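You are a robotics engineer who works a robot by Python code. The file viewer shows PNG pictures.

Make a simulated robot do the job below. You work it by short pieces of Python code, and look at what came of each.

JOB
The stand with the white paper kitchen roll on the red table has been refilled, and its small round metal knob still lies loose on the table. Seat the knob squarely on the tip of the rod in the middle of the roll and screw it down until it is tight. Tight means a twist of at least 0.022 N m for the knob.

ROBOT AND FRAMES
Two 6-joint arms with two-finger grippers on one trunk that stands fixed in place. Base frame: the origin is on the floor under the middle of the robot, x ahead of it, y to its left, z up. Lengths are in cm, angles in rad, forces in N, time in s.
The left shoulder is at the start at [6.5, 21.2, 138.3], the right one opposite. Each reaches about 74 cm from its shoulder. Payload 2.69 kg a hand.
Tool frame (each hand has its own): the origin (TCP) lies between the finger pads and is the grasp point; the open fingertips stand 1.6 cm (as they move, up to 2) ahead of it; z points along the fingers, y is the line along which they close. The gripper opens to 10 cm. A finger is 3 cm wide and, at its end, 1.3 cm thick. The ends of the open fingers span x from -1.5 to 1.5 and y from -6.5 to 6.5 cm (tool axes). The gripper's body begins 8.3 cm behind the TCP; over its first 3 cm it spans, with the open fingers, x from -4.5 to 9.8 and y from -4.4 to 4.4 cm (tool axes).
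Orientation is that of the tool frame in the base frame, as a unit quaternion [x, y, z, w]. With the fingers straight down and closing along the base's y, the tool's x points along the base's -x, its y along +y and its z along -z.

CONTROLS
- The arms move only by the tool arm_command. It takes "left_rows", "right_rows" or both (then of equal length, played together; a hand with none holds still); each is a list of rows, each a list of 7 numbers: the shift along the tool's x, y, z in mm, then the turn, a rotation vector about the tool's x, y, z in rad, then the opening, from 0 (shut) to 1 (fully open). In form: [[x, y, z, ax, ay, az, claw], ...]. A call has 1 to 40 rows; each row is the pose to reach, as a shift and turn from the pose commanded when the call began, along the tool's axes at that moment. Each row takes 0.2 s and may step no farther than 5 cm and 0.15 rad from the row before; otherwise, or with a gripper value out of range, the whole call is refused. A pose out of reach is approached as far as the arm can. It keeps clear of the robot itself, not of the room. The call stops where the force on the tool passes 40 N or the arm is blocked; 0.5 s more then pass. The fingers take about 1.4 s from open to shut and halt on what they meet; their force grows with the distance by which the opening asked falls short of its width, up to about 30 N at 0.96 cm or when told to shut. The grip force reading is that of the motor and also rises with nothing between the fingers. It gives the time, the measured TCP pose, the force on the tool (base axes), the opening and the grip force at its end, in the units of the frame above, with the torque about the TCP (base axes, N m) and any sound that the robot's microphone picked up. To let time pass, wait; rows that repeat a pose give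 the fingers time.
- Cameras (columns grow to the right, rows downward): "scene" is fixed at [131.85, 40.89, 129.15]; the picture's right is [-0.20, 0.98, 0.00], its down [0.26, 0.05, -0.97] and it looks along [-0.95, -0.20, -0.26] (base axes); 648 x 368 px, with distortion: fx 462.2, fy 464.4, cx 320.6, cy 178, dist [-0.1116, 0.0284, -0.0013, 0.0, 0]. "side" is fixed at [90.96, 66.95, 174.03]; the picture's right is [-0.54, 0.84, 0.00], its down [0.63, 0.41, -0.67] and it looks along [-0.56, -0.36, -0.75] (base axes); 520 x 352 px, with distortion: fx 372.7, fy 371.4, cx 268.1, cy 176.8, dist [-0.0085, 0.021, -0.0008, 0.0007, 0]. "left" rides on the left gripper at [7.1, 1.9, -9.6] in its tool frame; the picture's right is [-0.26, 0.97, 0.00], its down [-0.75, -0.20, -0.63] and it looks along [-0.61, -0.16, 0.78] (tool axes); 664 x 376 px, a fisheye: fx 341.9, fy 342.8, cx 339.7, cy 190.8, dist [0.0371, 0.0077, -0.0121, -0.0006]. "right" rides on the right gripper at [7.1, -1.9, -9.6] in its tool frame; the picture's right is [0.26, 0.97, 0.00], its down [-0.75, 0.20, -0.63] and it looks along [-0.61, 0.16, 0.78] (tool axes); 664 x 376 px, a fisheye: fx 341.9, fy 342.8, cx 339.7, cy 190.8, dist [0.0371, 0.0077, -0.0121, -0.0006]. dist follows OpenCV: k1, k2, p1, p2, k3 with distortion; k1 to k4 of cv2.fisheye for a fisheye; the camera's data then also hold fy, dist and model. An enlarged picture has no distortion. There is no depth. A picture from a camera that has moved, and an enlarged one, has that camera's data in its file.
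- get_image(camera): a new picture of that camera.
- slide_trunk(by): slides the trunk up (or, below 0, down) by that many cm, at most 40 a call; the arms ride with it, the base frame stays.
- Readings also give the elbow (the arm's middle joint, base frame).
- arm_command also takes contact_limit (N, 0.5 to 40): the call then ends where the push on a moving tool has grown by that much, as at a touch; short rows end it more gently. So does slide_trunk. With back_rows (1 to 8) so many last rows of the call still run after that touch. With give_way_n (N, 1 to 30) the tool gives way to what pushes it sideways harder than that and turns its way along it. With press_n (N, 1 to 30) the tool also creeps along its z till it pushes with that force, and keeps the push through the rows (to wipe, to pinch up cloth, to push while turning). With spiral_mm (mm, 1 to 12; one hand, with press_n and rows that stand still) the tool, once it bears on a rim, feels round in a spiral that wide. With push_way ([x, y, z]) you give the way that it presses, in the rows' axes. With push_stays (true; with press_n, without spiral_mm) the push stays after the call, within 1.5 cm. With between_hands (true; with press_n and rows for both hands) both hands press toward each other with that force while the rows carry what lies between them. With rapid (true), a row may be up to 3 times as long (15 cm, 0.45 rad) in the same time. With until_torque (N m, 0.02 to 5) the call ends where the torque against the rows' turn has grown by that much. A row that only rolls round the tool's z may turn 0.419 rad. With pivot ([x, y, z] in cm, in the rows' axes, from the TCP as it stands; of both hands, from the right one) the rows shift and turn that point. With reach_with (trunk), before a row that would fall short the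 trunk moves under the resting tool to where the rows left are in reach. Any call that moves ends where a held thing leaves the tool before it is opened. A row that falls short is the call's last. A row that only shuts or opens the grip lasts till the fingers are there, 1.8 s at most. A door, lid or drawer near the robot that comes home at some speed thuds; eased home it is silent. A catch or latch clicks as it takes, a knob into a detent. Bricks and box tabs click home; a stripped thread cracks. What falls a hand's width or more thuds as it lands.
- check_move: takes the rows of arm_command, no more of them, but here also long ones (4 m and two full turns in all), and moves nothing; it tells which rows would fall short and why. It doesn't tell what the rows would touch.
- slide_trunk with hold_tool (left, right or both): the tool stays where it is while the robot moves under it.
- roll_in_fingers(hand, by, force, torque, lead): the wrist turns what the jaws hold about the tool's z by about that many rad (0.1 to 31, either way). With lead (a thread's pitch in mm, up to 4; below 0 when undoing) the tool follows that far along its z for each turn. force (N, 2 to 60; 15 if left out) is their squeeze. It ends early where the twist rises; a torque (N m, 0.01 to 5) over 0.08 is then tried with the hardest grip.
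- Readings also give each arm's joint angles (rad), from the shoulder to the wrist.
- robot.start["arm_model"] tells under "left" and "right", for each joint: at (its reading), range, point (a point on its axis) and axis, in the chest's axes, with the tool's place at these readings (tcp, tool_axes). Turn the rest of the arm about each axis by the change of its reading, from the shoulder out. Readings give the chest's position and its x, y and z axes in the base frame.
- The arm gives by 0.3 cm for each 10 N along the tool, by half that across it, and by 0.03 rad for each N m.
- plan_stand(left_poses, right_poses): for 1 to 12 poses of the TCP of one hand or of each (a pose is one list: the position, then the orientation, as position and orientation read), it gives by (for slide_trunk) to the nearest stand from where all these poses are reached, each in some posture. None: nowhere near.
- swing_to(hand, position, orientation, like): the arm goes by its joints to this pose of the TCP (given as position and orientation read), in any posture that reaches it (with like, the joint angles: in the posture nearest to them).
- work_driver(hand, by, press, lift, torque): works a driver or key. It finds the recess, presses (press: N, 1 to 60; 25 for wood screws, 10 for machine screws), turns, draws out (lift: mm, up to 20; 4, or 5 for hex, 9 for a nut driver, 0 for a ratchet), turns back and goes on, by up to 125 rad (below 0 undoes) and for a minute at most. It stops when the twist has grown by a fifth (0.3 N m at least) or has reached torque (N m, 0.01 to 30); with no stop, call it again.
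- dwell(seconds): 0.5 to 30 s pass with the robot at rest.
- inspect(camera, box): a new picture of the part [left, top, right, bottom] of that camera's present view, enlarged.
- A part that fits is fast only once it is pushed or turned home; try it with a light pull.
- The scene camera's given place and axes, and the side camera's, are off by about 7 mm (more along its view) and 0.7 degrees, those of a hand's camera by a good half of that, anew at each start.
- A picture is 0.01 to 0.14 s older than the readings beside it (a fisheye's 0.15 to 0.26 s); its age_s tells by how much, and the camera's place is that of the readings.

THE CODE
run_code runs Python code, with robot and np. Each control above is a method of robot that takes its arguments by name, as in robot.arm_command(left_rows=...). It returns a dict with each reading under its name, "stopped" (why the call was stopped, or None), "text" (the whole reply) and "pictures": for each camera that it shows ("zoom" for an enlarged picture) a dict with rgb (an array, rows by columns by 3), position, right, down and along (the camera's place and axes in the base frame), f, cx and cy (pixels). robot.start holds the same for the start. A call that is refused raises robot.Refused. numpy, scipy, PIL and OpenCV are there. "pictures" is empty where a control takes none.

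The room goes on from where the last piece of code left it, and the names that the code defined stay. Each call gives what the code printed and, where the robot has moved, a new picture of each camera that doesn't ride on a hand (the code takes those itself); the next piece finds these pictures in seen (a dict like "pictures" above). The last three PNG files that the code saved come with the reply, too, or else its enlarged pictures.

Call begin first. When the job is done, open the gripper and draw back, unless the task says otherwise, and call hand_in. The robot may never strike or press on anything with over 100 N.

Request:
begin()

```text
The code runs in /workdir/runs/start0.
clock: 0.0
left_position: [22.95, 69.87, 125.0]
left_orientation: [0.0, 1.0, 0.0, 0.0]
left_force: [0.6, -0.2, 0.6]
left_ft_torque: [0.01, 0.04, -0.01]
left_grip_width: 9.98
left_finger_force: 0.1
left_joint angles: [-0.25, 1.847, 0.0, 0.976, 1.939, -1.529, -0.646]
left_elbow: [8.69, 49.03, 145.52]
right_position: [56.21, -21.19, 109.61]
right_orientation: [0.0, 1.0, 0.0, -0.001]
right_force: [-0.5, 1.1, -0.1]
right_ft_torque: [0.02, 0.0, -0.01]
right_grip_width: 9.99
right_finger_force: 0.1
right_joint angles: [0.922, 0.113, 0.0, 1.101, 0.201, -1.979, 0.23]
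right_elbow: [32.75, -20.45, 123.15]
trunk travel left (down, up): [-94.0, 0.0]
chest position: [0.02, 0.15, 138.28]
chest axes: [[1.0, 0.0, -0.0001], [0.0, 1.0, -0.0002], [0.0001, 0.0002, 1.0]]
at 0 s; pictures: scene, side
```

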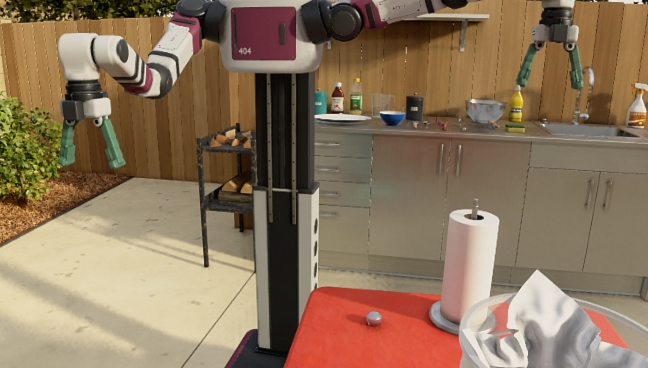

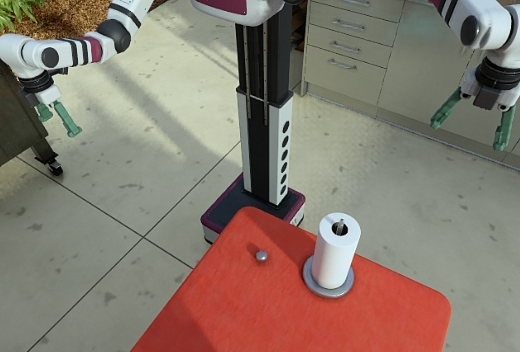

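```python
import cv2, json
from PIL import Image
print({k:(v if k not in('pictures','text') else None) for k,v in robot.start.items()})
for c,p in robot.start['pictures'].items():
    print(c,{k:v for k,v in p.items() if k!='rgb'})
Z=[]
for cam,box in [('scene',[350,295,400,340]),('scene',[430,185,520,245]),('side',[240,235,285,275]),('side',[310,200,370,245])]:
    r=robot.inspect(camera=cam,box=box); p=r['pictures']['zoom']; Z.append(p)
    print({k:v for k,v in p.items() if k!='rgb'},p['rgb'].shape)
```

```text
{'stopped': None, 'text': None, 'clock': 0.0, 'left_position': [22.95, 69.87, 125.0], 'left_orientation': [0.0, 1.0, 0.0, 0.0], 'left_force': [0.6, -0.2, 0.6], 'left_ft_torque': [0.01, 0.04, -0.01], 'left_grip_width': 9.98, 'left_finger_force': 0.1, 'left_joint angles': [-0.25, 1.847, 0.0, 0.976, 1.939, -1.529, -0.646], 'left_elbow': [8.69, 49.03, 145.52], 'right_position': [56.21, -21.19, 109.61], 'right_orientation': [0.0, 1.0, 0.0, -0.001], 'right_force': [-0.5, 1.1, -0.1], 'right_ft_torque': [0.02, 0.0, -0.01], 'right_grip_width': 9.99, 'right_finger_force': 0.1, 'right_joint angles': [0.922, 0.113, 0.0, 1.101, 0.201, -1.979, 0.23], 'right_elbow': [32.75, -20.45, 123.15], 'trunk travel left (down, up)': [-94.0, 0.0], 'chest position': [0.02, 0.15, 138.28], 'chest axes': [[1.0, 0.0, -0.0001], [0.0, 1.0, -0.0002], [0.0001, 0.0002, 1.0]], 'pictures': None, 'arm_model': {'left': {'at': [-0.24993, 1.84708, 0.0, 0.97494, 1.93854, -1.52891, -0.6449], 'range': [[-1.15192, 2.96706], [-0.40143, 2.56563], [0.0, 0.0], [0.03491, 2.51327], [-2.86234, 2.86234], [-2.00713, 2.00713], [-3.00197, 3.00197]], 'point': [[6.98, 14.77, 0.01], [6.51, 21.18, 0.07], [6.46, 29.48, 2.43], [9.01, 49.05, 7.29], [13.51, 55.65, 7.96], [22.87, 69.8, 7.29], [22.87, 69.8, 1.79]], 'axis': [[0.0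, -0.9553, -0.2957], [0.9689, 0.0732, -0.2362], [0.0, 0.0, 0.0], [-0.2472, 0.2638, -0.9324], [-0.7986, -0.6004, 0.0419], [0.6009, -0.7993, 0.0001], [0.0, 0.0001, 1.0]], 'slides': [False, False, False, False, False, False, False], 'tcp': [22.87, 69.8, -13.21], 'tool_axes': [[-1.0, 0.0003, 0.0], [0.0003, 1.0, -0.0001], [0.0, -0.0001, -1.0]]}, 'right': {'at': [0.92118, 0.11397, 0.0, 1.10113, 0.20106, -1.97868, 0.23108], 'range': [[-1.15192, 2.96706], [-0.40143, 2.56563], [0.0, 0.0], [0.03491, 2.51327], [-2.86234, 2.86234], [-2.00713, 2.00713], [-3.00197, 3.00197]], 'point': [[6.98, -14.83, 0.0], [8.49, -21.03, 0.72], [15.25, -21.02, -4.65], [32.67, -20.35, -15.09], [40.57, -19.06, -14.58], [56.17, -21.23, -8.23], [56.17, -21.23, -13.73]], 'axis': [[0.0, -0.9554, 0.2953], [-0.6048, -0.2352, -0.7609], [0.0, 0.0, 0.0], [0.1473, -0.972, 0.1833], [0.8936, 0.2102, 0.3967], [0.2291, -0.9734, -0.0001], [0.0001, 0.0001, -1.0]], 'slides': [False, False, False, False, False, False, False], 'tcp': [56.17, -21.23, -28.73], 'tool_axes': [[-1.0, 0.0, -0.0001], [0.0, 1.0, 0.0001], [0.0001, 0.0001, -1.0]]}}}
scene {'position': array([131.85,  40.89, 129.15]), 'right': array([-0.2029,  0.9792,  0.    ]), 'down': array([ 0.2557,  0.053 , -0.9653]), 'along': array([-0.9452, -0.1958, -0.2611]), 'f': 462.2, 'cx': 320.6, 'cy': 178.0, 'fy': 464.4, 'dist': array([-0.1116,  0.0284, -0.0013,  0.    ,  0.    ]), 'model': 'radial', 'age_s': 0.102}
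right {'position': array([ 49.14, -23.06, 119.2 ]), 'right': array([-2.574e-01,  9.663e-01, -3.000e-04]), 'down': array([0.751 , 0.2003, 0.6293]), 'along': array([ 0.6081,  0.1618, -0.7772]), 'f': 341.9, 'cx': 339.7, 'cy': 190.8, 'fy': 342.8, 'dist': array([ 0.0371,  0.0077, -0.0121, -0.0006]), 'model': 'fisheye', 'age_s': 0.174}
left {'position': array([ 15.72,  71.73, 134.5 ]), 'right': array([ 0.2565,  0.9666, -0.001 ]), 'down': array([ 0.7511, -0.1986,  0.6296]), 'along': array([ 0.6083, -0.1623, -0.7769]), 'f': 341.9, 'cx': 339.7, 'cy': 190.8, 'fy': 342.8, 'dist': array([ 0.0371,  0.0077, -0.0121, -0.0006]), 'model': 'fisheye', 'age_s': 0.207}
side {'position': array([ 90.96,  66.95, 174.03]), 'right': array([-0.5443,  0.8389,  0.    ]), 'down': array([ 0.6264,  0.4064, -0.6652]), 'along': array([-0.5581, -0.362 , -0.7467]), 'f': 372.7, 'cx': 268.1, 'cy': 176.8, 'fy': 371.4, 'dist': array([-0.0085,  0.021 , -0.0008,  0.0007,  0.    ]), 'model': 'radial', 'age_s': 0.104}
{'position': array([131.85,  40.89, 129.15]), 'right': array([-0.2029,  0.9792,  0.    ]), 'down': array([ 0.2557,  0.053 , -0.9653]), 'along': array([-0.9452, -0.1958, -0.2611]), 'f': 3678.4, 'cx': -115.7, 'cy': -935.0, 'age_s': 0.102} (372, 648, 3)
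{'position': array([131.85,  40.89, 129.15]), 'right': array([-0.2029,  0.9792,  0.    ]), 'down': array([ 0.2557,  0.053 , -0.9653]), 'along': array([-0.9452, -0.1958, -0.2611]), 'f': 2801.3, 'cx': -628.5, 'cy': -42.6, 'age_s': 0.102} (372, 648, 3)
{'position': array([ 90.96,  66.95, 174.03]), 'right': array([-0.5443,  0.8389,  0.    ]), 'down': array([ 0.6264,  0.4064, -0.6652]), 'along': array([-0.5581, -0.362 , -0.7467]), 'f': 3270.1, 'cx': 309.3, 'cy': -513.0, 'age_s': 0.104} (353, 520, 3)
{'position': array([ 90.96,  66.95, 174.03]), 'right': array([-0.5443,  0.8389,  0.    ]), 'down': array([ 0.6264,  0.4064, -0.6652]), 'along': array([-0.5581, -0.362 , -0.7467]), 'f': 2910.8, 'cx': -301.7, 'cy': -181.8, 'age_s': 0.104} (353, 520, 3)
at 0 s; pictures: 003_zoom.png, 004_zoom.png, 005_zoom.png
```

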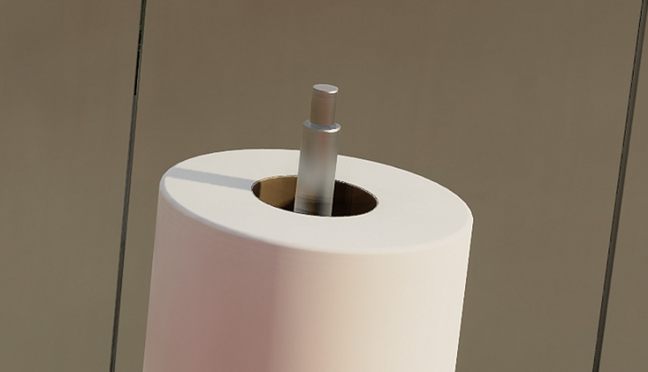

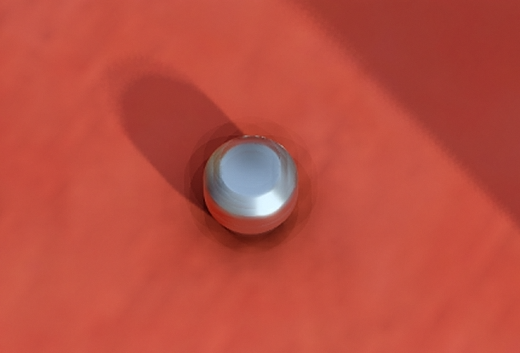

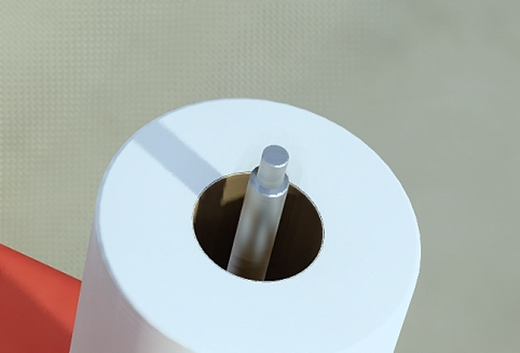

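```python
def ray(p,u,v):
    if 'dist' in p and p.get('model')=='fisheye':
        K=np.array([[p['f'],0,p['cx']],[0,p['fy'],p['cy']],[0,0,1]])
        x,y=cv2.fisheye.undistortPoints(np.array([[[u,v]]],float),K,np.array(p['dist'],float))[0,0]
    elif 'dist' in p:
        K=np.array([[p['f'],0,p['cx']],[0,p['fy'],p['cy']],[0,0,1]])
        x,y=cv2.undistortPoints(np.array([[[u,v]]],float),K,np.array(p['dist'],float))[0,0]
    else:
        x=(u-p['cx'])/p['f']; y=(v-p['cy'])/p.get('fy',p['f'])
    d=np.array(p['along'])+x*np.array(p['right'])+y*np.array(p['down'])
    return np.array(p['position'],float),d/np.linalg.norm(d)
def tri(*rays):
    A=np.zeros((3,3));b=np.zeros(3)
    for o,d in rays:
        M=np.eye(3)-np.outer(d,d);A+=M;b+=M@o
    X=np.linalg.solve(A,b)
    return X,[float(np.linalg.norm(np.cross(X-o,d))) for o,d in rays]
def proj(p,X):
    d=np.array(X,float)-p['position']
    c=np.array([d@p['right'],d@p['down'],d@p['along']])
    if 'dist' in p:
        K=np.array([[p['f'],0,p['cx']],[0,p['fy'],p['cy']],[0,0,1]])
        if p['model']=='fisheye':
            return cv2.fisheye.projectPoints(c.reshape(1,1,3),np.zeros(3),np.zeros(3),K,np.array(p['dist'],float))[0].ravel()
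        return cv2.projectPoints(c.reshape(1,1,3),np.zeros(3),np.zeros(3),K,np.array(p['dist'],float))[0].ravel()
    return np.array([p['cx']+p['f']*c[0]/c[2],p['cy']+p['f']*c[1]/c[2]])
def hitz(r,z):
    o,d=r; return o+d*(z-o[2])/d[2]
print('tip',tri(ray(Z[1],325.5,88),ray(Z[3],275,156)))
print('shoulder',tri(ray(Z[1],322,126),ray(Z[3],270,180)))
print('roll',tri(ray(Z[1],315,196),ray(Z[3],258,226)))
Image.fromarray(Z[0]['rgb']).save('a.png')
r=robot.inspect(camera='scene',box=[280,190,648,368]); Image.fromarray(r['pictures']['zoom']['rgb']).save('b.png')
```

```text
tip (array([ 38.15444211,  53.84826615, 100.59715562]), [0.1491946034880825, 0.14919460348809174])
shoulder (array([38.08025286, 53.86209237, 99.23755077]), [0.1470064989531356, 0.14700649895314027])
roll (array([38.11929817, 53.85395921, 96.75704096]), [0.13387288486774224, 0.1338728848677563])
at 0 s; pictures: a.png, b.png
```

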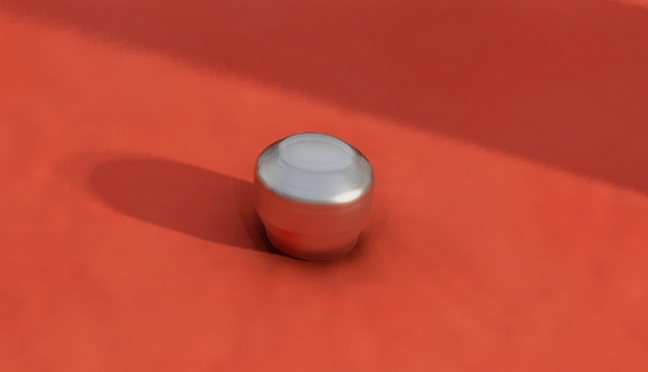

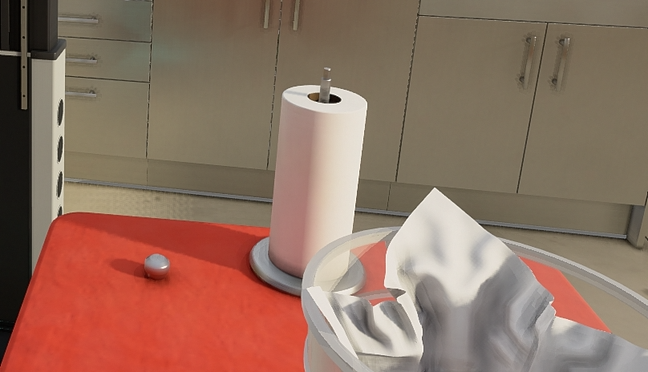

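```python
kt,e=tri(ray(Z[0],317,153),ray(Z[2],250,167)); print(kt,e)
d=np.linalg.norm(kt-Z[0]['position']); dd=(kt-Z[0]['position'])@Z[0]['along']; print('dia',120*dd/Z[0]['f'], 95*((kt-Z[2]['position'])@Z[2]['along'])/Z[2]['f'])
tip=np.array([38.15,53.85,100.6])
print('stud',25*((tip-Z[1]['position'])@Z[1]['along'])/Z[1]['f'],'rod',36*((tip-Z[1]['position'])@Z[1]['along'])/Z[1]['f'])
for z in np.arange(-4,0.1,0.5):
    print(z,proj(Z[0],kt+[0,0,z]),proj(Z[2],kt+[0,0,z]))
q=[0,1,0,0]
print(robot.plan_stand(left_poses=[[kt[0],kt[1],kt[2]-1]+q,[kt[0],kt[1],kt[2]+15]+q,[38.1,53.9,102]+q,[38.1,53.9,112]+q])['text'])
```

```text
[44.57374457 34.50377031 75.77602355] [0.047568035181047304, 0.04756803518105753]
dia 3.1865991407431227 3.2246705328744905
stud 0.8342740602577375 rod 1.201354646771142
-4.0 [311.10390421 284.42648979] [252.75215697 226.49707675]
-3.5 [311.66904406 268.03413361] [252.56633261 219.35404576]
-3.0 [312.23568253 251.59830896] [252.37928293 212.16391393]
-2.5 [312.80382558 235.11884271] [252.19099578 204.92621385]
-2.0 [313.37347921 218.59556081] [252.00145882 197.6404719 ]
-1.5 [313.94464945 202.02828827] [251.81065958 190.30620816]
-1.0 [314.51734237 185.41684919] [251.61858541 182.92293629]
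-0.5 [315.09156406 168.76106671] [251.42522348 175.49016342]
0.0 [315.66732066 152.06076304] [251.23056079 168.00739006]
by: None
at 0 s; pictures: scene, side
```

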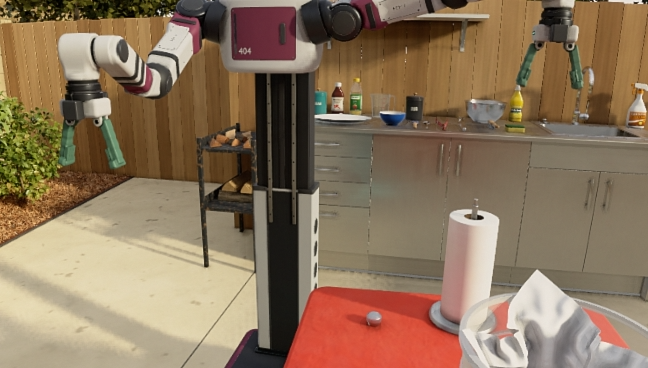

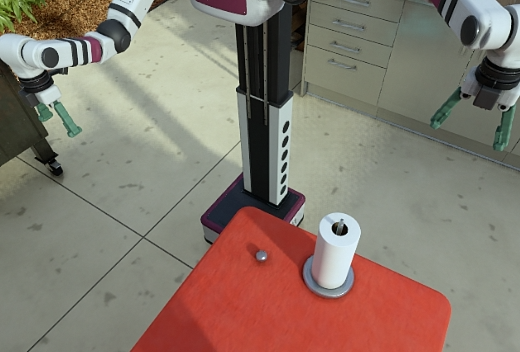

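```python
from scipy.spatial.transform import Rotation as Rot
def qyaw(a): return (Rot.from_euler('z',a)*Rot.from_quat([0,1,0,0])).as_quat().tolist()
for name,P in [('knob',[44.6,34.5,74.5]),('knobup',[44.6,34.5,90]),('knobup2',[44.6,34.5,108]),('rod',[38.1,53.9,101]),('rodup',[38.1,53.9,112])]:
    print(name,[robot.plan_stand(left_poses=[P+qyaw(a)]).get('by') for a in (-1.5,-0.7,0,0.7,1.5)])
print(robot.plan_stand(left_poses=[[38.1,53.9,101]+qyaw(0)]))
```

```text
knob [-30.0, -30.0, -20.0, -30.0, -30.0]
knobup [-20.0, -20.0, -10.0, -20.0, -20.0]
knobup2 [0.0, 0.0, None, 0.0, 0.0]
rod [-10.0, -10.0, -10.0, -10.0, -10.0]
rodup [0.0, 0.0, 0.0, 0.0, 0.0]
{'stopped': None, 'text': 'by: -10.0', 'by': -10.0, 'pictures': {}}
at 0 s; pictures: scene, side
```

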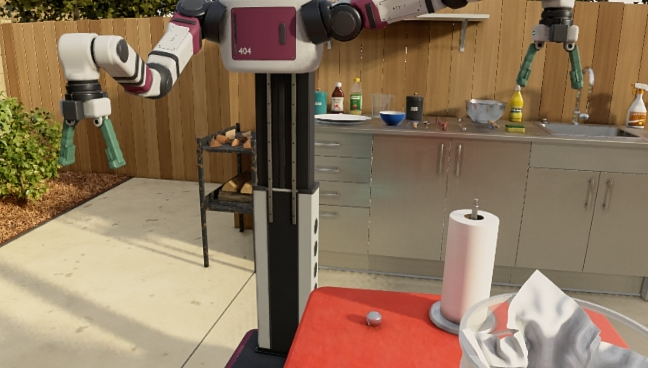

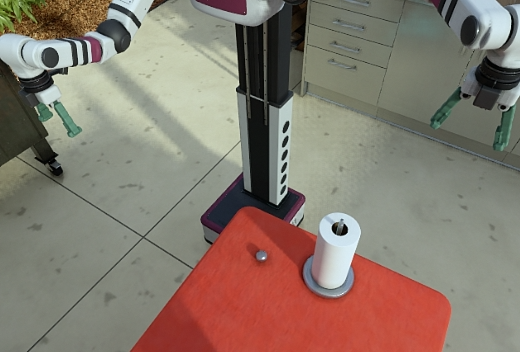

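```python
for c in('left','right'):
    r=robot.get_image(camera=c); Image.fromarray(r['pictures'][c]['rgb']).save(c+'.png')
print(r)
```

```text
{'stopped': None, 'text': 'taken', 'taken': '', 'pictures': {'right': {'position': array([ 49.14, -23.06, 119.2 ]), 'right': array([-2.574e-01,  9.663e-01, -3.000e-04]), 'down': array([0.751 , 0.2003, 0.6293]), 'along': array([ 0.6081,  0.1618, -0.7772]), 'f': 341.9, 'cx': 339.7, 'cy': 190.8, 'fy': 342.8, 'dist': array([ 0.0371,  0.0077, -0.0121, -0.0006]), 'model': 'fisheye', 'age_s': 0.174, 'rgb': array([[[ 67,  60,  43],
        [ 66,  59,  42],
        [ 69,  62,  45],
        ...,
        [165,  51,  40],
        [165,  52,  41],
        [162,  51,  39]],

       [[ 65,  58,  42],
        [ 66,  59,  42],
        [ 69,  62,  44],
        ...,
        [165,  52,  41],
        [164,  52,  40],
        [163,  53,  41]],

       [[ 65,  58,  41],
        [ 66,  59,  42],
        [ 68,  60,  42],
        ...,
        [164,  51,  40],
        [164,  53,  41],
        [162,  53,  40]],

       ...,

       [[ 33,  30,  28],
        [ 34,  31,  27],
        [ 35,  31,  27],
        ...,
        [110,  76,  43],
        [109,  76,  42],
        [110,  77,  44]],

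       [[ 32,  29,  26],
        [ 34,  30,  26],
        [ 34,  30,  26],
        ...,
        [109,  74,  42],
        [110,  75,  43],
        [111,  76,  44]],

       [[ 32,  29,  25],
        [ 32,  28,  24],
        [ 32,  28,  24],
        ...,
        [110,  75,  43],
        [110,  74,  43],
        [112,  76,  44]]], shape=(376, 664, 3), dtype=uint8)}}}
at 0 s; pictures: left.png, right.png
```

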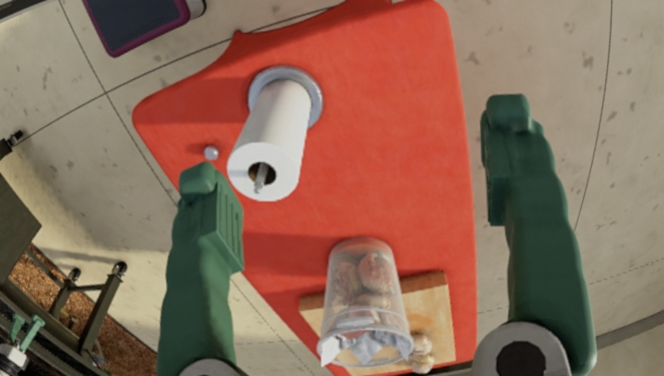

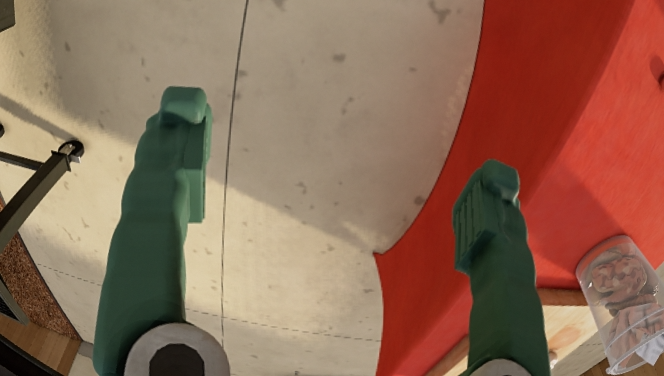

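```python
S={}
def upd(r):
    for k,v in r.items():
        if k not in('pictures','text'): S[k]=v
    return r
upd(robot.start)
def pose(h='left'):
    return np.array(S[h+'_position'],float),Rot.from_quat(S[h+'_orientation'])
def mkrows(P,R,claw,h='left',step=3.0,astep=0.12,hold=0):
    p0,R0=pose(h)
    if P is None:P=p0
    if R is None:R=R0
    d=R0.inv().apply(np.array(P,float)-p0)*10
    rv=(R0.inv()*R).as_rotvec()
    n=max(1,int(np.ceil(np.linalg.norm(d)/10/step)),int(np.ceil(np.linalg.norm(rv)/astep)))
    rows=[[*(d*(i+1)/n).tolist(),*(rv*(i+1)/n).tolist(),claw] for i in range(n)]
    return rows+[rows[-1]]*hold
def brief(r,h='left'):
    print('stopped',r.get('stopped'),'|',{k.replace(h+'_',''):v for k,v in r.items() if k.startswith(h+'_')},'chest',r.get('chest position'),{k:v for k,v in r.items() if not k.startswith(('left_','right_','chest','trunk','pictures','text','stopped'))})
def go(P,R,claw,h='left',step=3.0,astep=0.12,hold=0,**kw):
    rows=mkrows(P,R,claw,h,step,astep,hold)
    r=upd(robot.arm_command(**{h+'_rows':rows},**kw)); brief(r,h); return r
def Ry(a): return Rot.from_quat(qyaw(a))
def snap(c,name=None,box=None):
    if box is None: p=robot.get_image(camera=c)['pictures'][c]
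    else: p=robot.inspect(camera=c,box=[int(b) for b in box])['pictures']['zoom']
    if name: Image.fromarray(p['rgb']).save(name+'.png')
    return p
def look(c,X,name=None,half=40):
    p=snap(c); u,v=proj(p,X); H,W=p['rgb'].shape[:2]
    hw=half*W/H
    box=[max(0,u-hw),max(0,v-half),min(W,u+hw),min(H,v+half)]
    return snap(c,name,box)
rows=mkrows([38.1,53.9,118],Ry(0),1); print(robot.check_move(left_rows=rows)['text'])
```

```text
every row is in reach
at 0 s; pictures: scene, side
```

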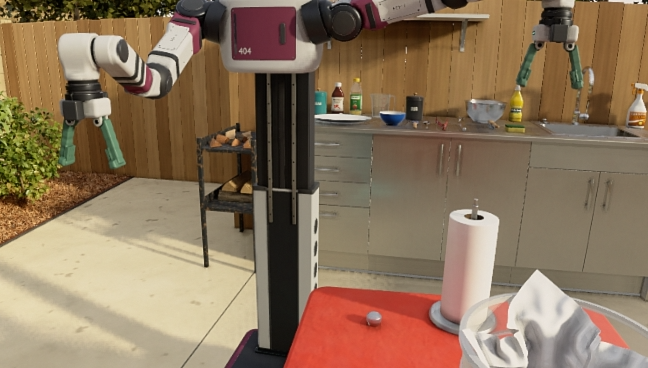

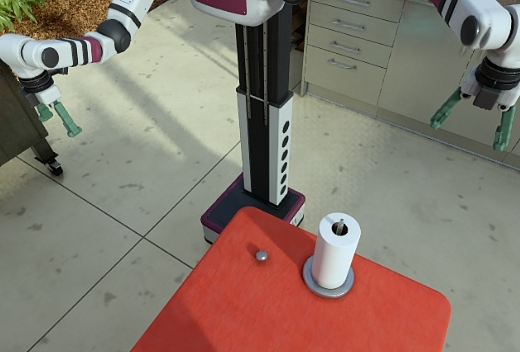

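```python
go([38.1,53.9,120],Ry(0),1)
r=upd(robot.slide_trunk(by=-13)); brief(r)
p=snap('left','left'); print(proj(p,tip))
```

```text
stopped None | {'position': [37.9, 53.86, 119.78], 'orientation': [0.0, 1.0, -0.001, 0.0], 'force': [-0.7, -0.5, -0.4], 'ft_torque': [0.03, 0.01, -0.01], 'grip_width': 9.98, 'finger_force': 0.0, 'joint angles': [0.298, 1.368, 0.0, 1.63, 1.4, -1.866, 0.152], 'elbow': [14.22, 49.08, 133.59]} chest [0.04, 0.14, 138.32] {'clock': 2.9, "left joints allow a turn about the tool's z of": [3.142, -2.793]}
stopped None | {'position': [37.76, 53.78, 106.78], 'orientation': [0.0, 1.0, 0.0, 0.0], 'force': [-0.6, 0.1, -0.6], 'ft_torque': [-0.02, -0.03, 0.0], 'grip_width': 9.98, 'finger_force': 0.1, 'joint angles': [0.297, 1.367, 0.0, 1.628, 1.398, -1.866, 0.15], 'elbow': [14.41, 48.82, 121.01]} chest [-0.05, 0.03, 125.47] {'clock': 5.0}
[340.07658022 111.05488969]
at 5 s; pictures: scene, side, left.png
```

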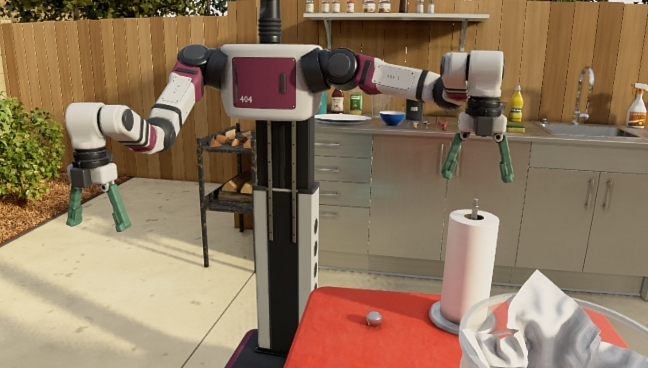

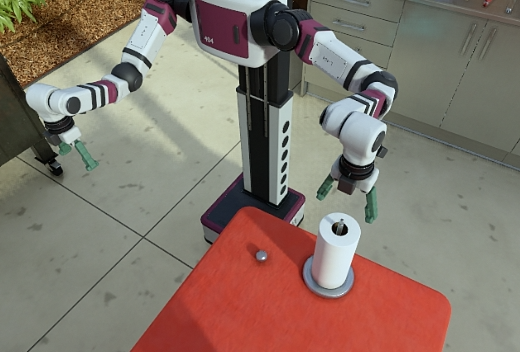

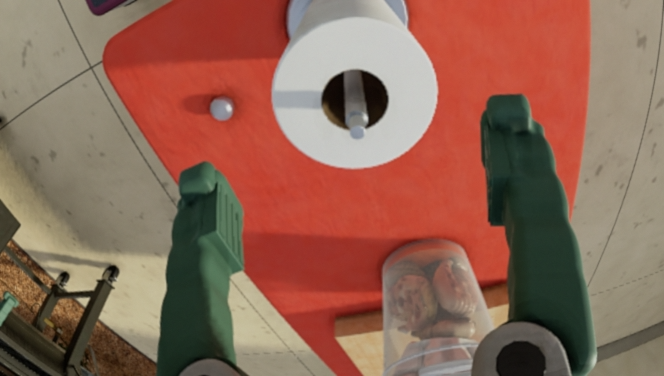

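```python
V=[]
def view(X,name):
    p=look('left',X,name,half=45); V.append((p,pose()));return p
tip=np.array([38.9,54.3,100.6])
view(tip,'v0')
go([38.1,53.9,107],Ry(1.3),1); view(tip,'v1')
go([38.1,53.9,107],Ry(-1.3),1); view(tip,'v2')
```

```text
stopped None | {'position': [38.29, 54.08, 106.96], 'orientation': [-0.607, 0.795, 0.0, -0.001], 'force': [-0.4, 0.5, 0.4], 'ft_torque': [0.03, 0.03, 0.0], 'grip_width': 9.98, 'finger_force': 0.0, 'joint angles': [0.33, 1.344, 0.0, 1.604, 1.374, -1.894, 1.438], 'elbow': [14.91, 48.69, 120.72]} chest [-0.01, 0.03, 125.46] {'clock': 7.6, "left joints allow a turn about the tool's z of": [4.363, -1.571]}
stopped None | {'position': [38.2, 53.77, 107.24], 'orientation': [0.607, 0.795, 0.002, 0.0], 'force': [-0.3, -0.1, -1.4], 'ft_torque': [-0.03, 0.0, 0.03], 'grip_width': 9.98, 'finger_force': 0.0, 'joint angles': [0.311, 1.361, 0.0, 1.63, 1.391, -1.878, -1.15], 'elbow': [14.5, 49.14, 120.77]} chest [-0.02, 0.04, 125.46] {'clock': 12.9, "left joints allow a turn about the tool's z of": [1.745, -4.014]}
at 13 s; pictures: scene, side, v0.png, v1.png, v2.png
```

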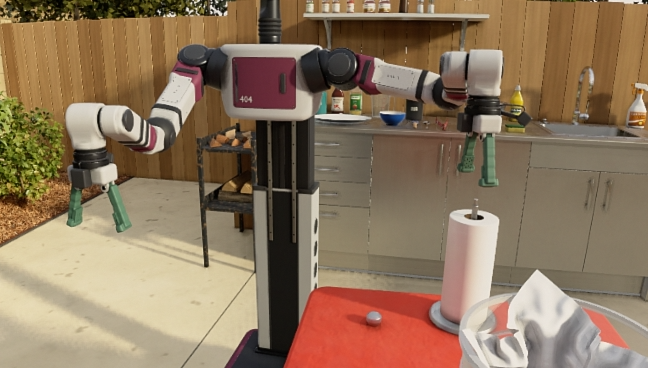

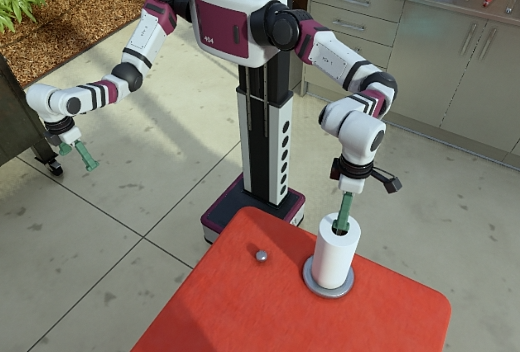

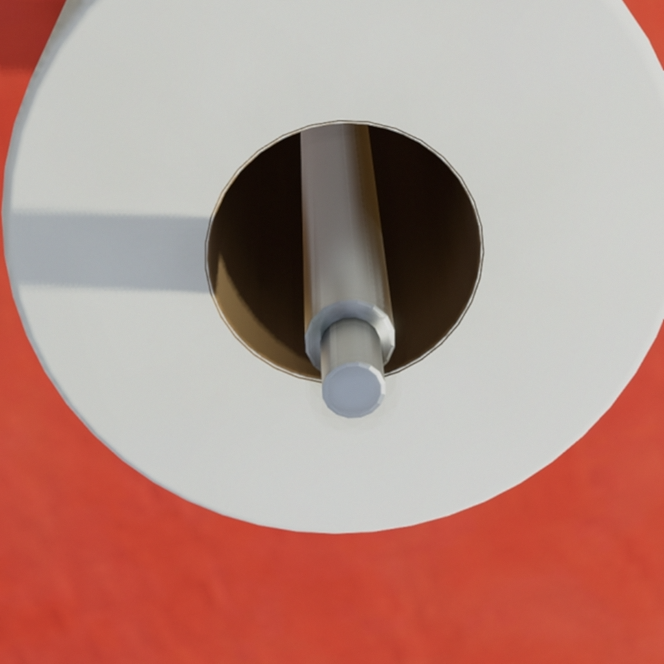

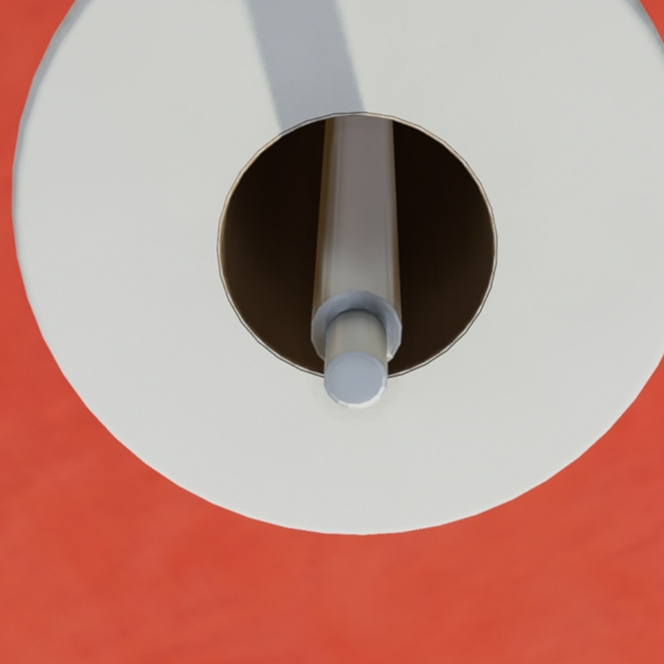

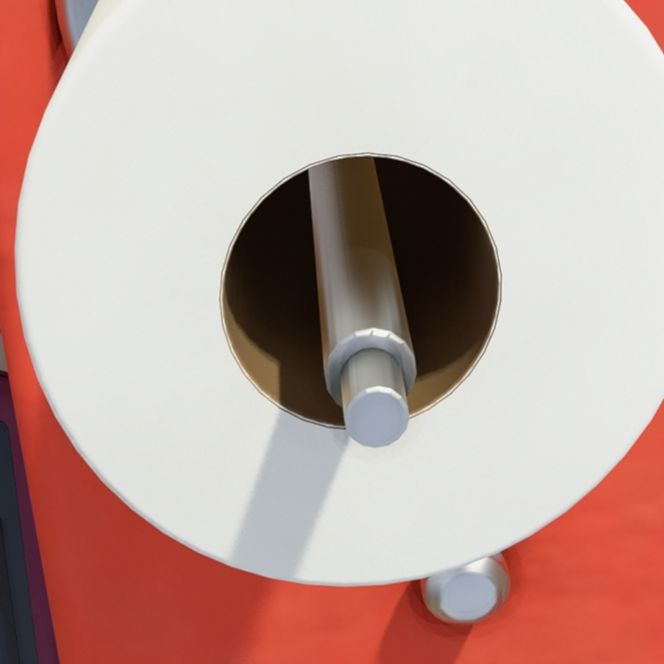

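```python
uv=[(353,390),(355.5,378.5),(376,417)]
X,e=tri(*[ray(V[i][0],*uv[i]) for i in range(3)]);print(X,e)
for i in range(3): print(V[i][0]['f'],V[i][0]['cx'],V[i][0]['cy'], V[i][0]['along'],hitz(ray(V[i][0],*uv[i]),100.6))
tip=X
go([41,53.9,104.5],Ry(0),1); view(tip,'v3')
go([34,51,111],Ry(0),1); view(tip,'v4')
go([40,55,114],Ry(0),1); view(tip,'v5')
```

```text
[ 38.96826153  54.28738779 101.91922183] [0.2563227806264463, 0.4047798402788635, 0.5345377991206531]
1356.0 280.9 621.1 [ 0.6092 -0.1633 -0.776 ] [ 39.61990457  54.41988856 100.6       ]
1352.3 363.0 645.4 [ 0.3144  0.5416 -0.7796] [ 38.9024341   54.83272909 100.6       ]
1329.4 263.6 730.0 [ 0.0031 -0.628  -0.7782] [ 39.55433437  53.33502885 100.6       ]
stopped None | {'position': [40.99, 53.8, 104.32], 'orientation': [-0.002, 1.0, -0.003, 0.0], 'force': [0.1, -0.2, -0.2], 'ft_torque': [0.04, 0.0, -0.02], 'grip_width': 9.98, 'finger_force': 0.1, 'joint angles': [0.452, 1.157, 0.0, 1.471, 1.154, -1.963, 0.047], 'elbow': [18.45, 46.58, 117.03]} chest [-0.02, 0.05, 125.46] {'clock': 15.6, "left joints allow a turn about the tool's z of": [2.967, -2.967]}
stopped None | {'position': [34.24, 51.02, 110.84], 'orientation': [0.003, 1.0, 0.001, 0.0], 'force': [0.4, -0.3, 0.9], 'ft_torque': [-0.03, 0.01, -0.03], 'grip_width': 9.98, 'finger_force': 0.2, 'joint angles': [-0.201, 2.03, 0.0, 1.834, 1.972, -1.269, 0.182], 'elbow': [10.22, 47.01, 137.03]} chest [0.09, 0.11, 125.3] {'clock': 17.0, 'left hand out of reach, approached as far as the arm can': "row 4 (row 4: the arm can't take that pose from this posture; short by 0.3 cm and 0.0 rad)", "left joints allow a turn about the tool's z of": [3.142, -2.793]}
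stopped None | {'position': [38.2, 53.97, 113.12], 'orientation': [0.0, 1.0, -0.001, 0.001], 'force': [0.4, -0.4, 0.4], 'ft_torque': [0.02, -0.02, -0.02], 'grip_width': 9.98, 'finger_force': 0.1, 'joint angles': [0.466, 1.435, 0.0, 1.576, 1.47, -2.012, 0.154], 'elbow': [15.67, 48.69, 123.82]} chest [0.05, -0.04, 125.04] {'clock': 18.3, 'left hand out of reach, approached as far as the arm can': 'row 3 (row 3: joint 5 at its end (1 is at the shoulder); short by 2.3 cm and 0.0 rad)', "left joints allow a turn about the tool's z of": [3.142, -2.793]}
at 18 s; pictures: scene, side, v3.png, v4.png, v5.png
```

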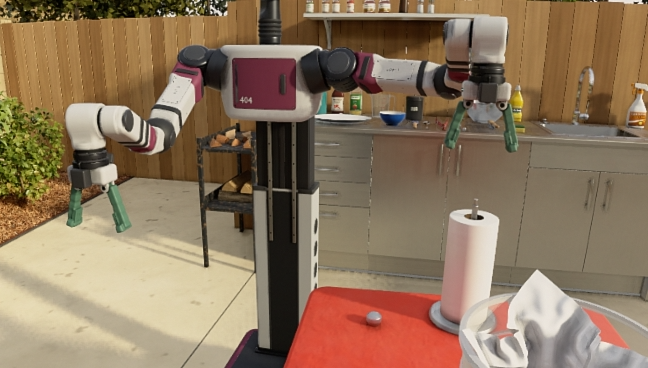

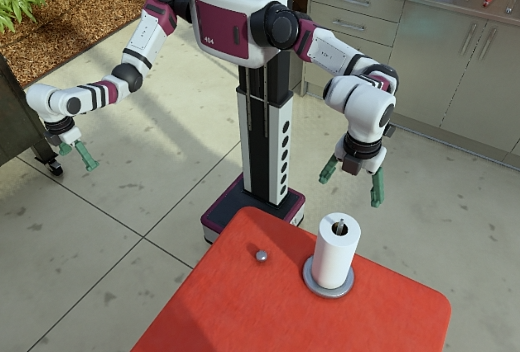

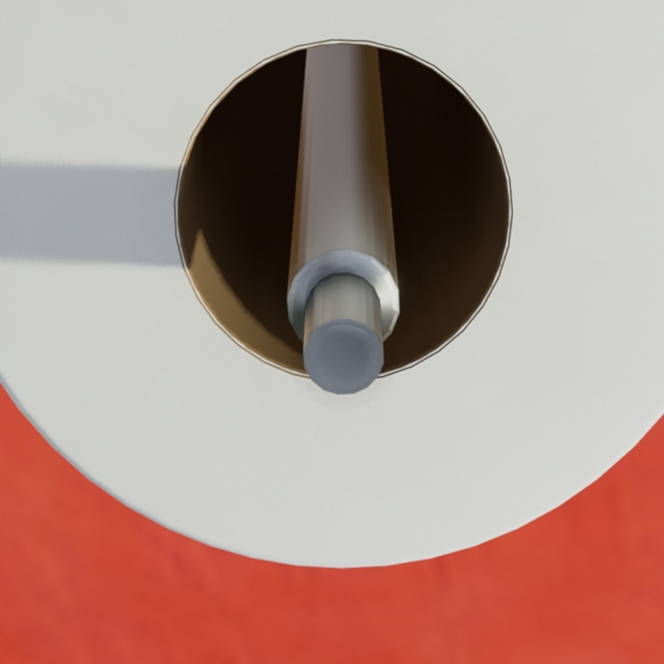

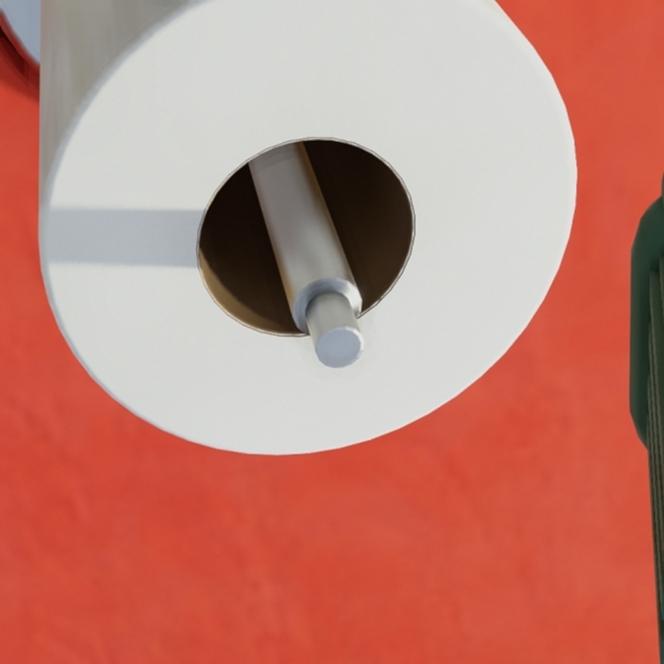

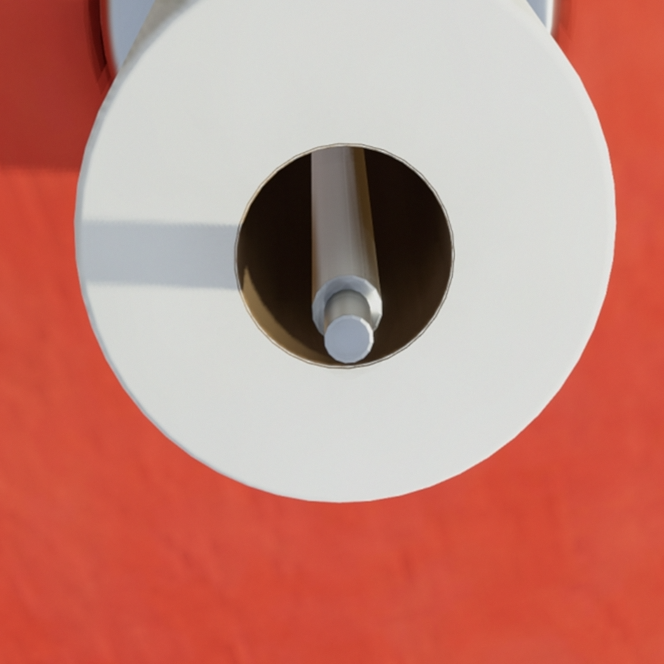

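```python
from scipy.optimize import least_squares
uv=[(353,390),(355.5,378.5),(376,417),(343.5,356.5),(339.5,346.5),(349,338.5)]
def corr(p,ps,c):
    P,R=ps; dR=R*Rot.from_rotvec(c[3:6])*R.inv()
    q=dict(p); q['position']=np.array(p['position'])+R.apply(c[:3])
    for k in('right','down','along'): q[k]=dR.apply(p[k])
    return q
def res(x):
    o=[]
    for (p,ps),u in zip(V,uv):
        q=corr(p,ps,x[3:]); o+=list((proj(q,x[:3])-u)/4)
    return np.r_[o,x[3:6]/0.3,x[6:9]/0.006]
s=least_squares(res,np.r_[tip,np.zeros(6)]); print(s.x.round(4),s.fun.round(2))
print(np.sqrt(np.diag(np.linalg.inv(s.jac.T@s.jac))).round(3))
for p,ps in V: print(ps[1].inv().apply(p['position']-ps[0]).round(2),ps[1].inv().apply(p['along']).round(4),p['age_s'])
```

```text
[ 3.89119e+01  5.39974e+01  1.02383e+02  2.12000e-02 -2.84300e-01
 -1.39000e-02  1.21000e-02 -7.00000e-03  6.20000e-03] [-0.57  3.41  0.64 -0.47 -0.32 -0.91  1.11 -1.87 -1.11 -0.61 -0.66  1.2
  0.07 -0.95 -0.05  2.01 -1.17  1.03]
[0.031 0.032 0.378 0.11  0.085 0.3   0.005 0.004 0.005]
[ 6.99  2.03 -9.61] [-0.6092 -0.1633  0.776 ] 0.217
[ 7.15  1.85 -9.55] [-0.6065 -0.1616  0.7784] 0.213
[ 7.12  1.81 -9.51] [-0.6085 -0.1649  0.7762] 0.215
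[ 7.03  1.77 -9.6 ] [-0.6051 -0.1629  0.7793] 0.191
[ 7.08  1.99 -9.57] [-0.6091 -0.1614  0.7765] 0.2
[ 7.06  1.88 -9.55] [-0.607  -0.1624  0.7779] 0.213
at 18 s; pictures: none, as the robot has not moved
```

```python
cal=s.x[3:].copy()
rows=mkrows([42,36,106],Ry(0),1); print(robot.check_move(left_rows=rows)['text'])
go([39,50,108],Ry(0),1)
rows=mkrows([44.6,34.5,101],Ry(0),1); print(robot.check_move(left_rows=rows)['text'])
```

```text
left hand would fall short: row 4, 5, 6, 7 (row 4: joint 5 at its end (1 is at the shoulder); short by 2.9 cm and 0.017 rad; no clear posture reaches the last pose from here; it does with the tool turned by [-0.262, 0.0, 0.0] rad about the base axes; with reach_with the robot looks for a place from which the rows are in reach)
stopped None | {'position': [39.18, 49.99, 107.9], 'orientation': [0.0, 1.0, 0.002, 0.001], 'force': [-0.7, 0.2, 0.0], 'ft_torque': [-0.02, 0.01, -0.02], 'grip_width': 9.98, 'finger_force': 0.1, 'joint angles': [0.361, 1.325, 0.0, 1.754, 1.408, -1.948, 0.302], 'elbow': [15.76, 48.49, 120.24]} chest [0.09, 0.08, 125.14] {'clock': 19.3, "left joints allow a turn about the tool's z of": [3.316, -2.618]}
left hand would fall short: row 2, 3, 4, 5, 6 (row 2: joint 5 at its end (1 is at the shoulder); short by 2.0 cm and 0.0 rad; no clear posture reaches the last pose from here; it does with the tool turned by [0.0, -0.262, 0.0] rad about the base axes; with reach_with the robot looks for a place from which the rows are in reach)
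at 19 s; pictures: scene, side
```

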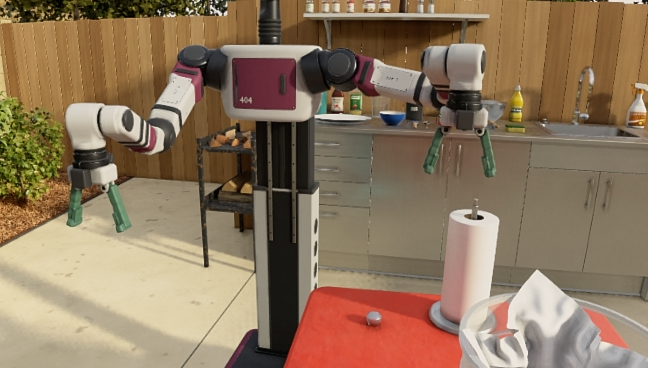

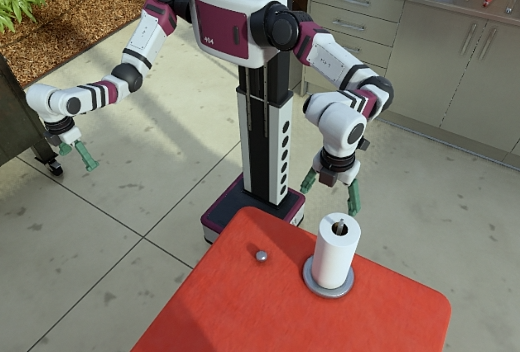

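```python
r=upd(robot.slide_trunk(by=12.5,hold_tool='left')); brief(r)
for z in (108,104,100):
    rows=mkrows([44.6,34.5,z],Ry(0),1); print(z,robot.check_move(left_rows=rows)['text'])
```

```text
stopped None | {'position': [39.15, 49.95, 107.87], 'orientation': [0.0, 1.0, 0.0, 0.002], 'force': [-0.7, 1.2, -0.5], 'ft_torque': [-0.02, -0.03, 0.03], 'grip_width': 9.98, 'finger_force': 0.1, 'joint angles': [0.23, 1.018, 0.0, 1.656, 1.042, -1.833, 0.145], 'elbow': [15.11, 45.49, 123.28]} chest [0.07, -0.01, 137.46] {'clock': 21.7}
108 left hand would fall short: row 3, 4, 5, 6 (row 3: joint 5 at its end (1 is at the shoulder); short by 0.8 cm and 0.0 rad; no clear posture reaches the last pose from here; it does with the tool turned by [-0.262, 0.0, 0.0] rad about the base axes; with reach_with the robot looks for a place from which the rows are in reach)
104 left hand would fall short: row 4, 5, 6 (row 4: joint 5 at its end (1 is at the shoulder); short by 1.7 cm and 0.0 rad; no clear posture reaches the last pose from here; it does with the tool turned by [-0.262, 0.0, 0.0] rad about the base axes; with reach_with the robot looks for a place from which the rows are in reach)
100 every row is in reach
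at 22 s; pictures: scene, side
```

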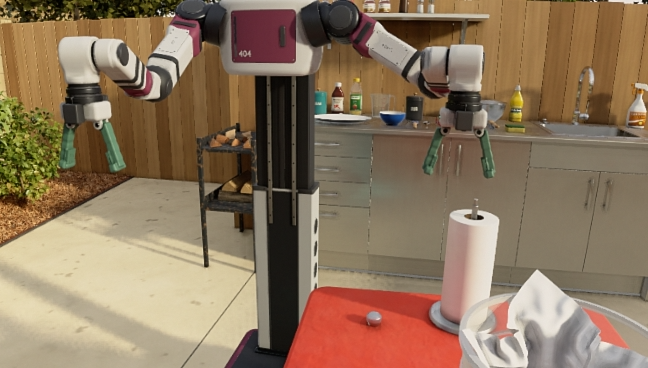

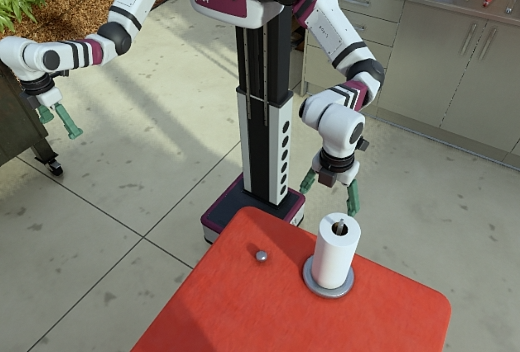

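```python
go([44.8,34.5,99.5],Ry(0),1)
r=upd(robot.slide_trunk(by=-14)); brief(r)
p=snap('left','left'); print(proj(p,kt))
K=[]
p=look('left',kt,'k0',half=40);K.append((p,pose()))
```

```text
stopped None | {'position': [44.57, 34.47, 99.73], 'orientation': [0.0, 1.0, 0.005, -0.002], 'force': [0.1, -0.9, 0.5], 'ft_torque': [0.0, -0.01, 0.01], 'grip_width': 9.98, 'finger_force': 0.1, 'joint angles': [0.393, 0.361, 0.0, 1.573, 0.375, -1.95, 0.119], 'elbow': [21.16, 30.59, 113.53]} chest [0.06, -0.0, 137.46] {'clock': 23.6, "left joints allow a turn about the tool's z of": [2.967, -2.793]}
stopped None | {'position': [44.59, 34.46, 85.64], 'orientation': [0.0, 1.0, 0.005, -0.001], 'force': [-0.2, -0.3, 0.7], 'ft_torque': [-0.01, -0.02, -0.02], 'grip_width': 9.98, 'finger_force': 0.1, 'joint angles': [0.391, 0.36, 0.0, 1.567, 0.374, -1.943, 0.117], 'elbow': [21.07, 30.42, 99.98]} chest [-0.1, -0.05, 123.77] {'clock': 25.9}
[338.39437806  78.53510346]
at 26 s; pictures: scene, side, left.png, k0.png
```

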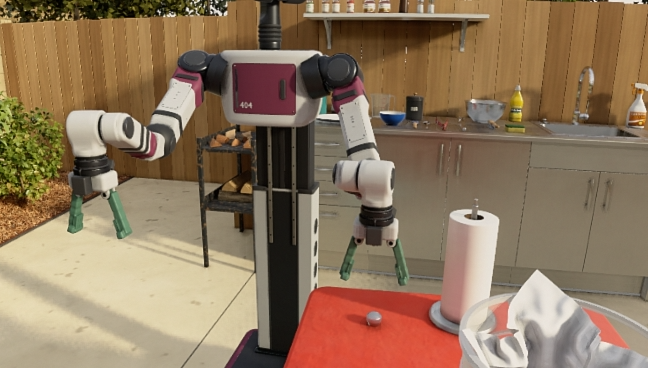

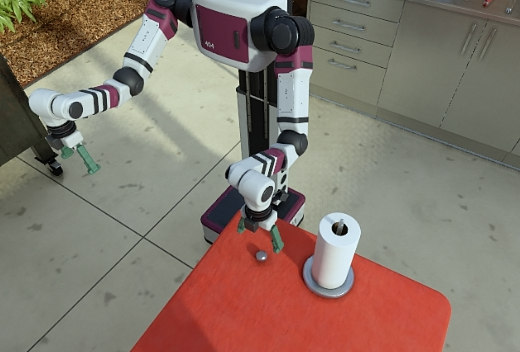

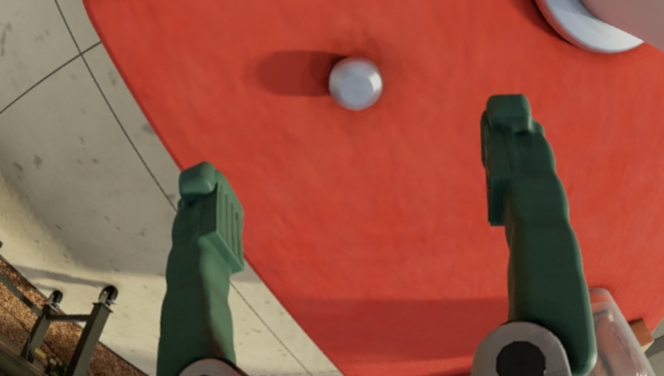

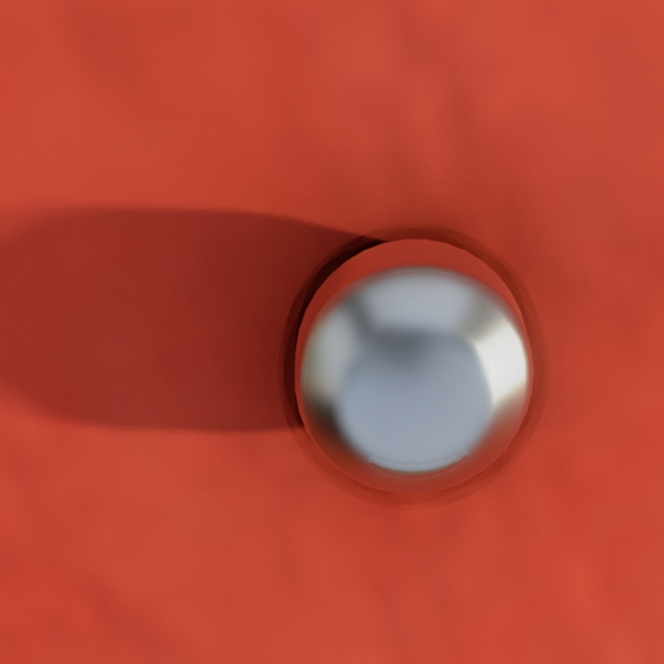

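```python
kt2=np.array([45.2,35.2,76.5])
r=upd(robot.slide_trunk(by=-4)); brief(r)
go([44.6,34.5,82],Ry(1.4),1); p=look('left',kt2,'k1',half=50);K.append((p,pose()))
go([49,34.5,82],Ry(0),1); p=look('left',kt2,'k2',half=50);K.append((p,pose()))
go([40.5,34.5,82],Ry(0),1); p=look('left',kt2,'k3',half=50);K.append((p,pose()))
```

```text
stopped None | {'position': [44.63, 34.41, 81.73], 'orientation': [0.0, 1.0, 0.005, -0.002], 'force': [0.0, -0.7, 1.1], 'ft_torque': [-0.04, 0.0, 0.0], 'grip_width': 9.98, 'finger_force': 0.1, 'joint angles': [0.389, 0.358, 0.0, 1.557, 0.37, -1.932, 0.113], 'elbow': [20.84, 30.36, 96.03]} chest [-0.03, -0.02, 119.89] {'clock': 27.0}
stopped None | {'position': [44.49, 34.6, 81.78], 'orientation': [-0.645, 0.764, -0.003, -0.001], 'force': [-1.1, 1.0, -0.3], 'ft_torque': [0.02, 0.01, -0.02], 'grip_width': 9.98, 'finger_force': 0.0, 'joint angles': [0.386, 0.374, 0.0, 1.569, 0.401, -1.936, 1.525], 'elbow': [20.74, 30.92, 96.4]} chest [0.02, -0.01, 119.88] {'clock': 29.8, "left joints allow a turn about the tool's z of": [4.538, -1.396]}
stopped None | {'position': [49.17, 34.44, 82.08], 'orientation': [0.001, 1.0, -0.001, -0.003], 'force': [0.9, -0.8, -0.5], 'ft_torque': [0.02, -0.04, -0.01], 'grip_width': 9.98, 'finger_force': 0.1, 'joint angles': [0.555, 0.354, 0.0, 1.293, 0.363, -1.843, 0.07], 'elbow': [25.23, 29.83, 98.74]} chest [-0.01, 0.08, 119.87] {'clock': 32.6, "left joints allow a turn about the tool's z of": [2.967, -2.793]}
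stopped None | {'position': [40.63, 34.51, 82.09], 'orientation': [0.0, 1.0, 0.0, 0.003], 'force': [0.2, -0.5, -0.5], 'ft_torque': [-0.05, 0.03, 0.02], 'grip_width': 9.98, 'finger_force': 0.0, 'joint angles': [0.248, 0.384, 0.0, 1.787, 0.422, -1.998, 0.164], 'elbow': [17.0, 31.55, 94.91]} chest [0.01, 0.04, 119.98] {'clock': 33.6, "left joints allow a turn about the tool's z of": [3.142, -2.793]}
at 34 s; pictures: scene, side, k1.png, k2.png, k3.png
```

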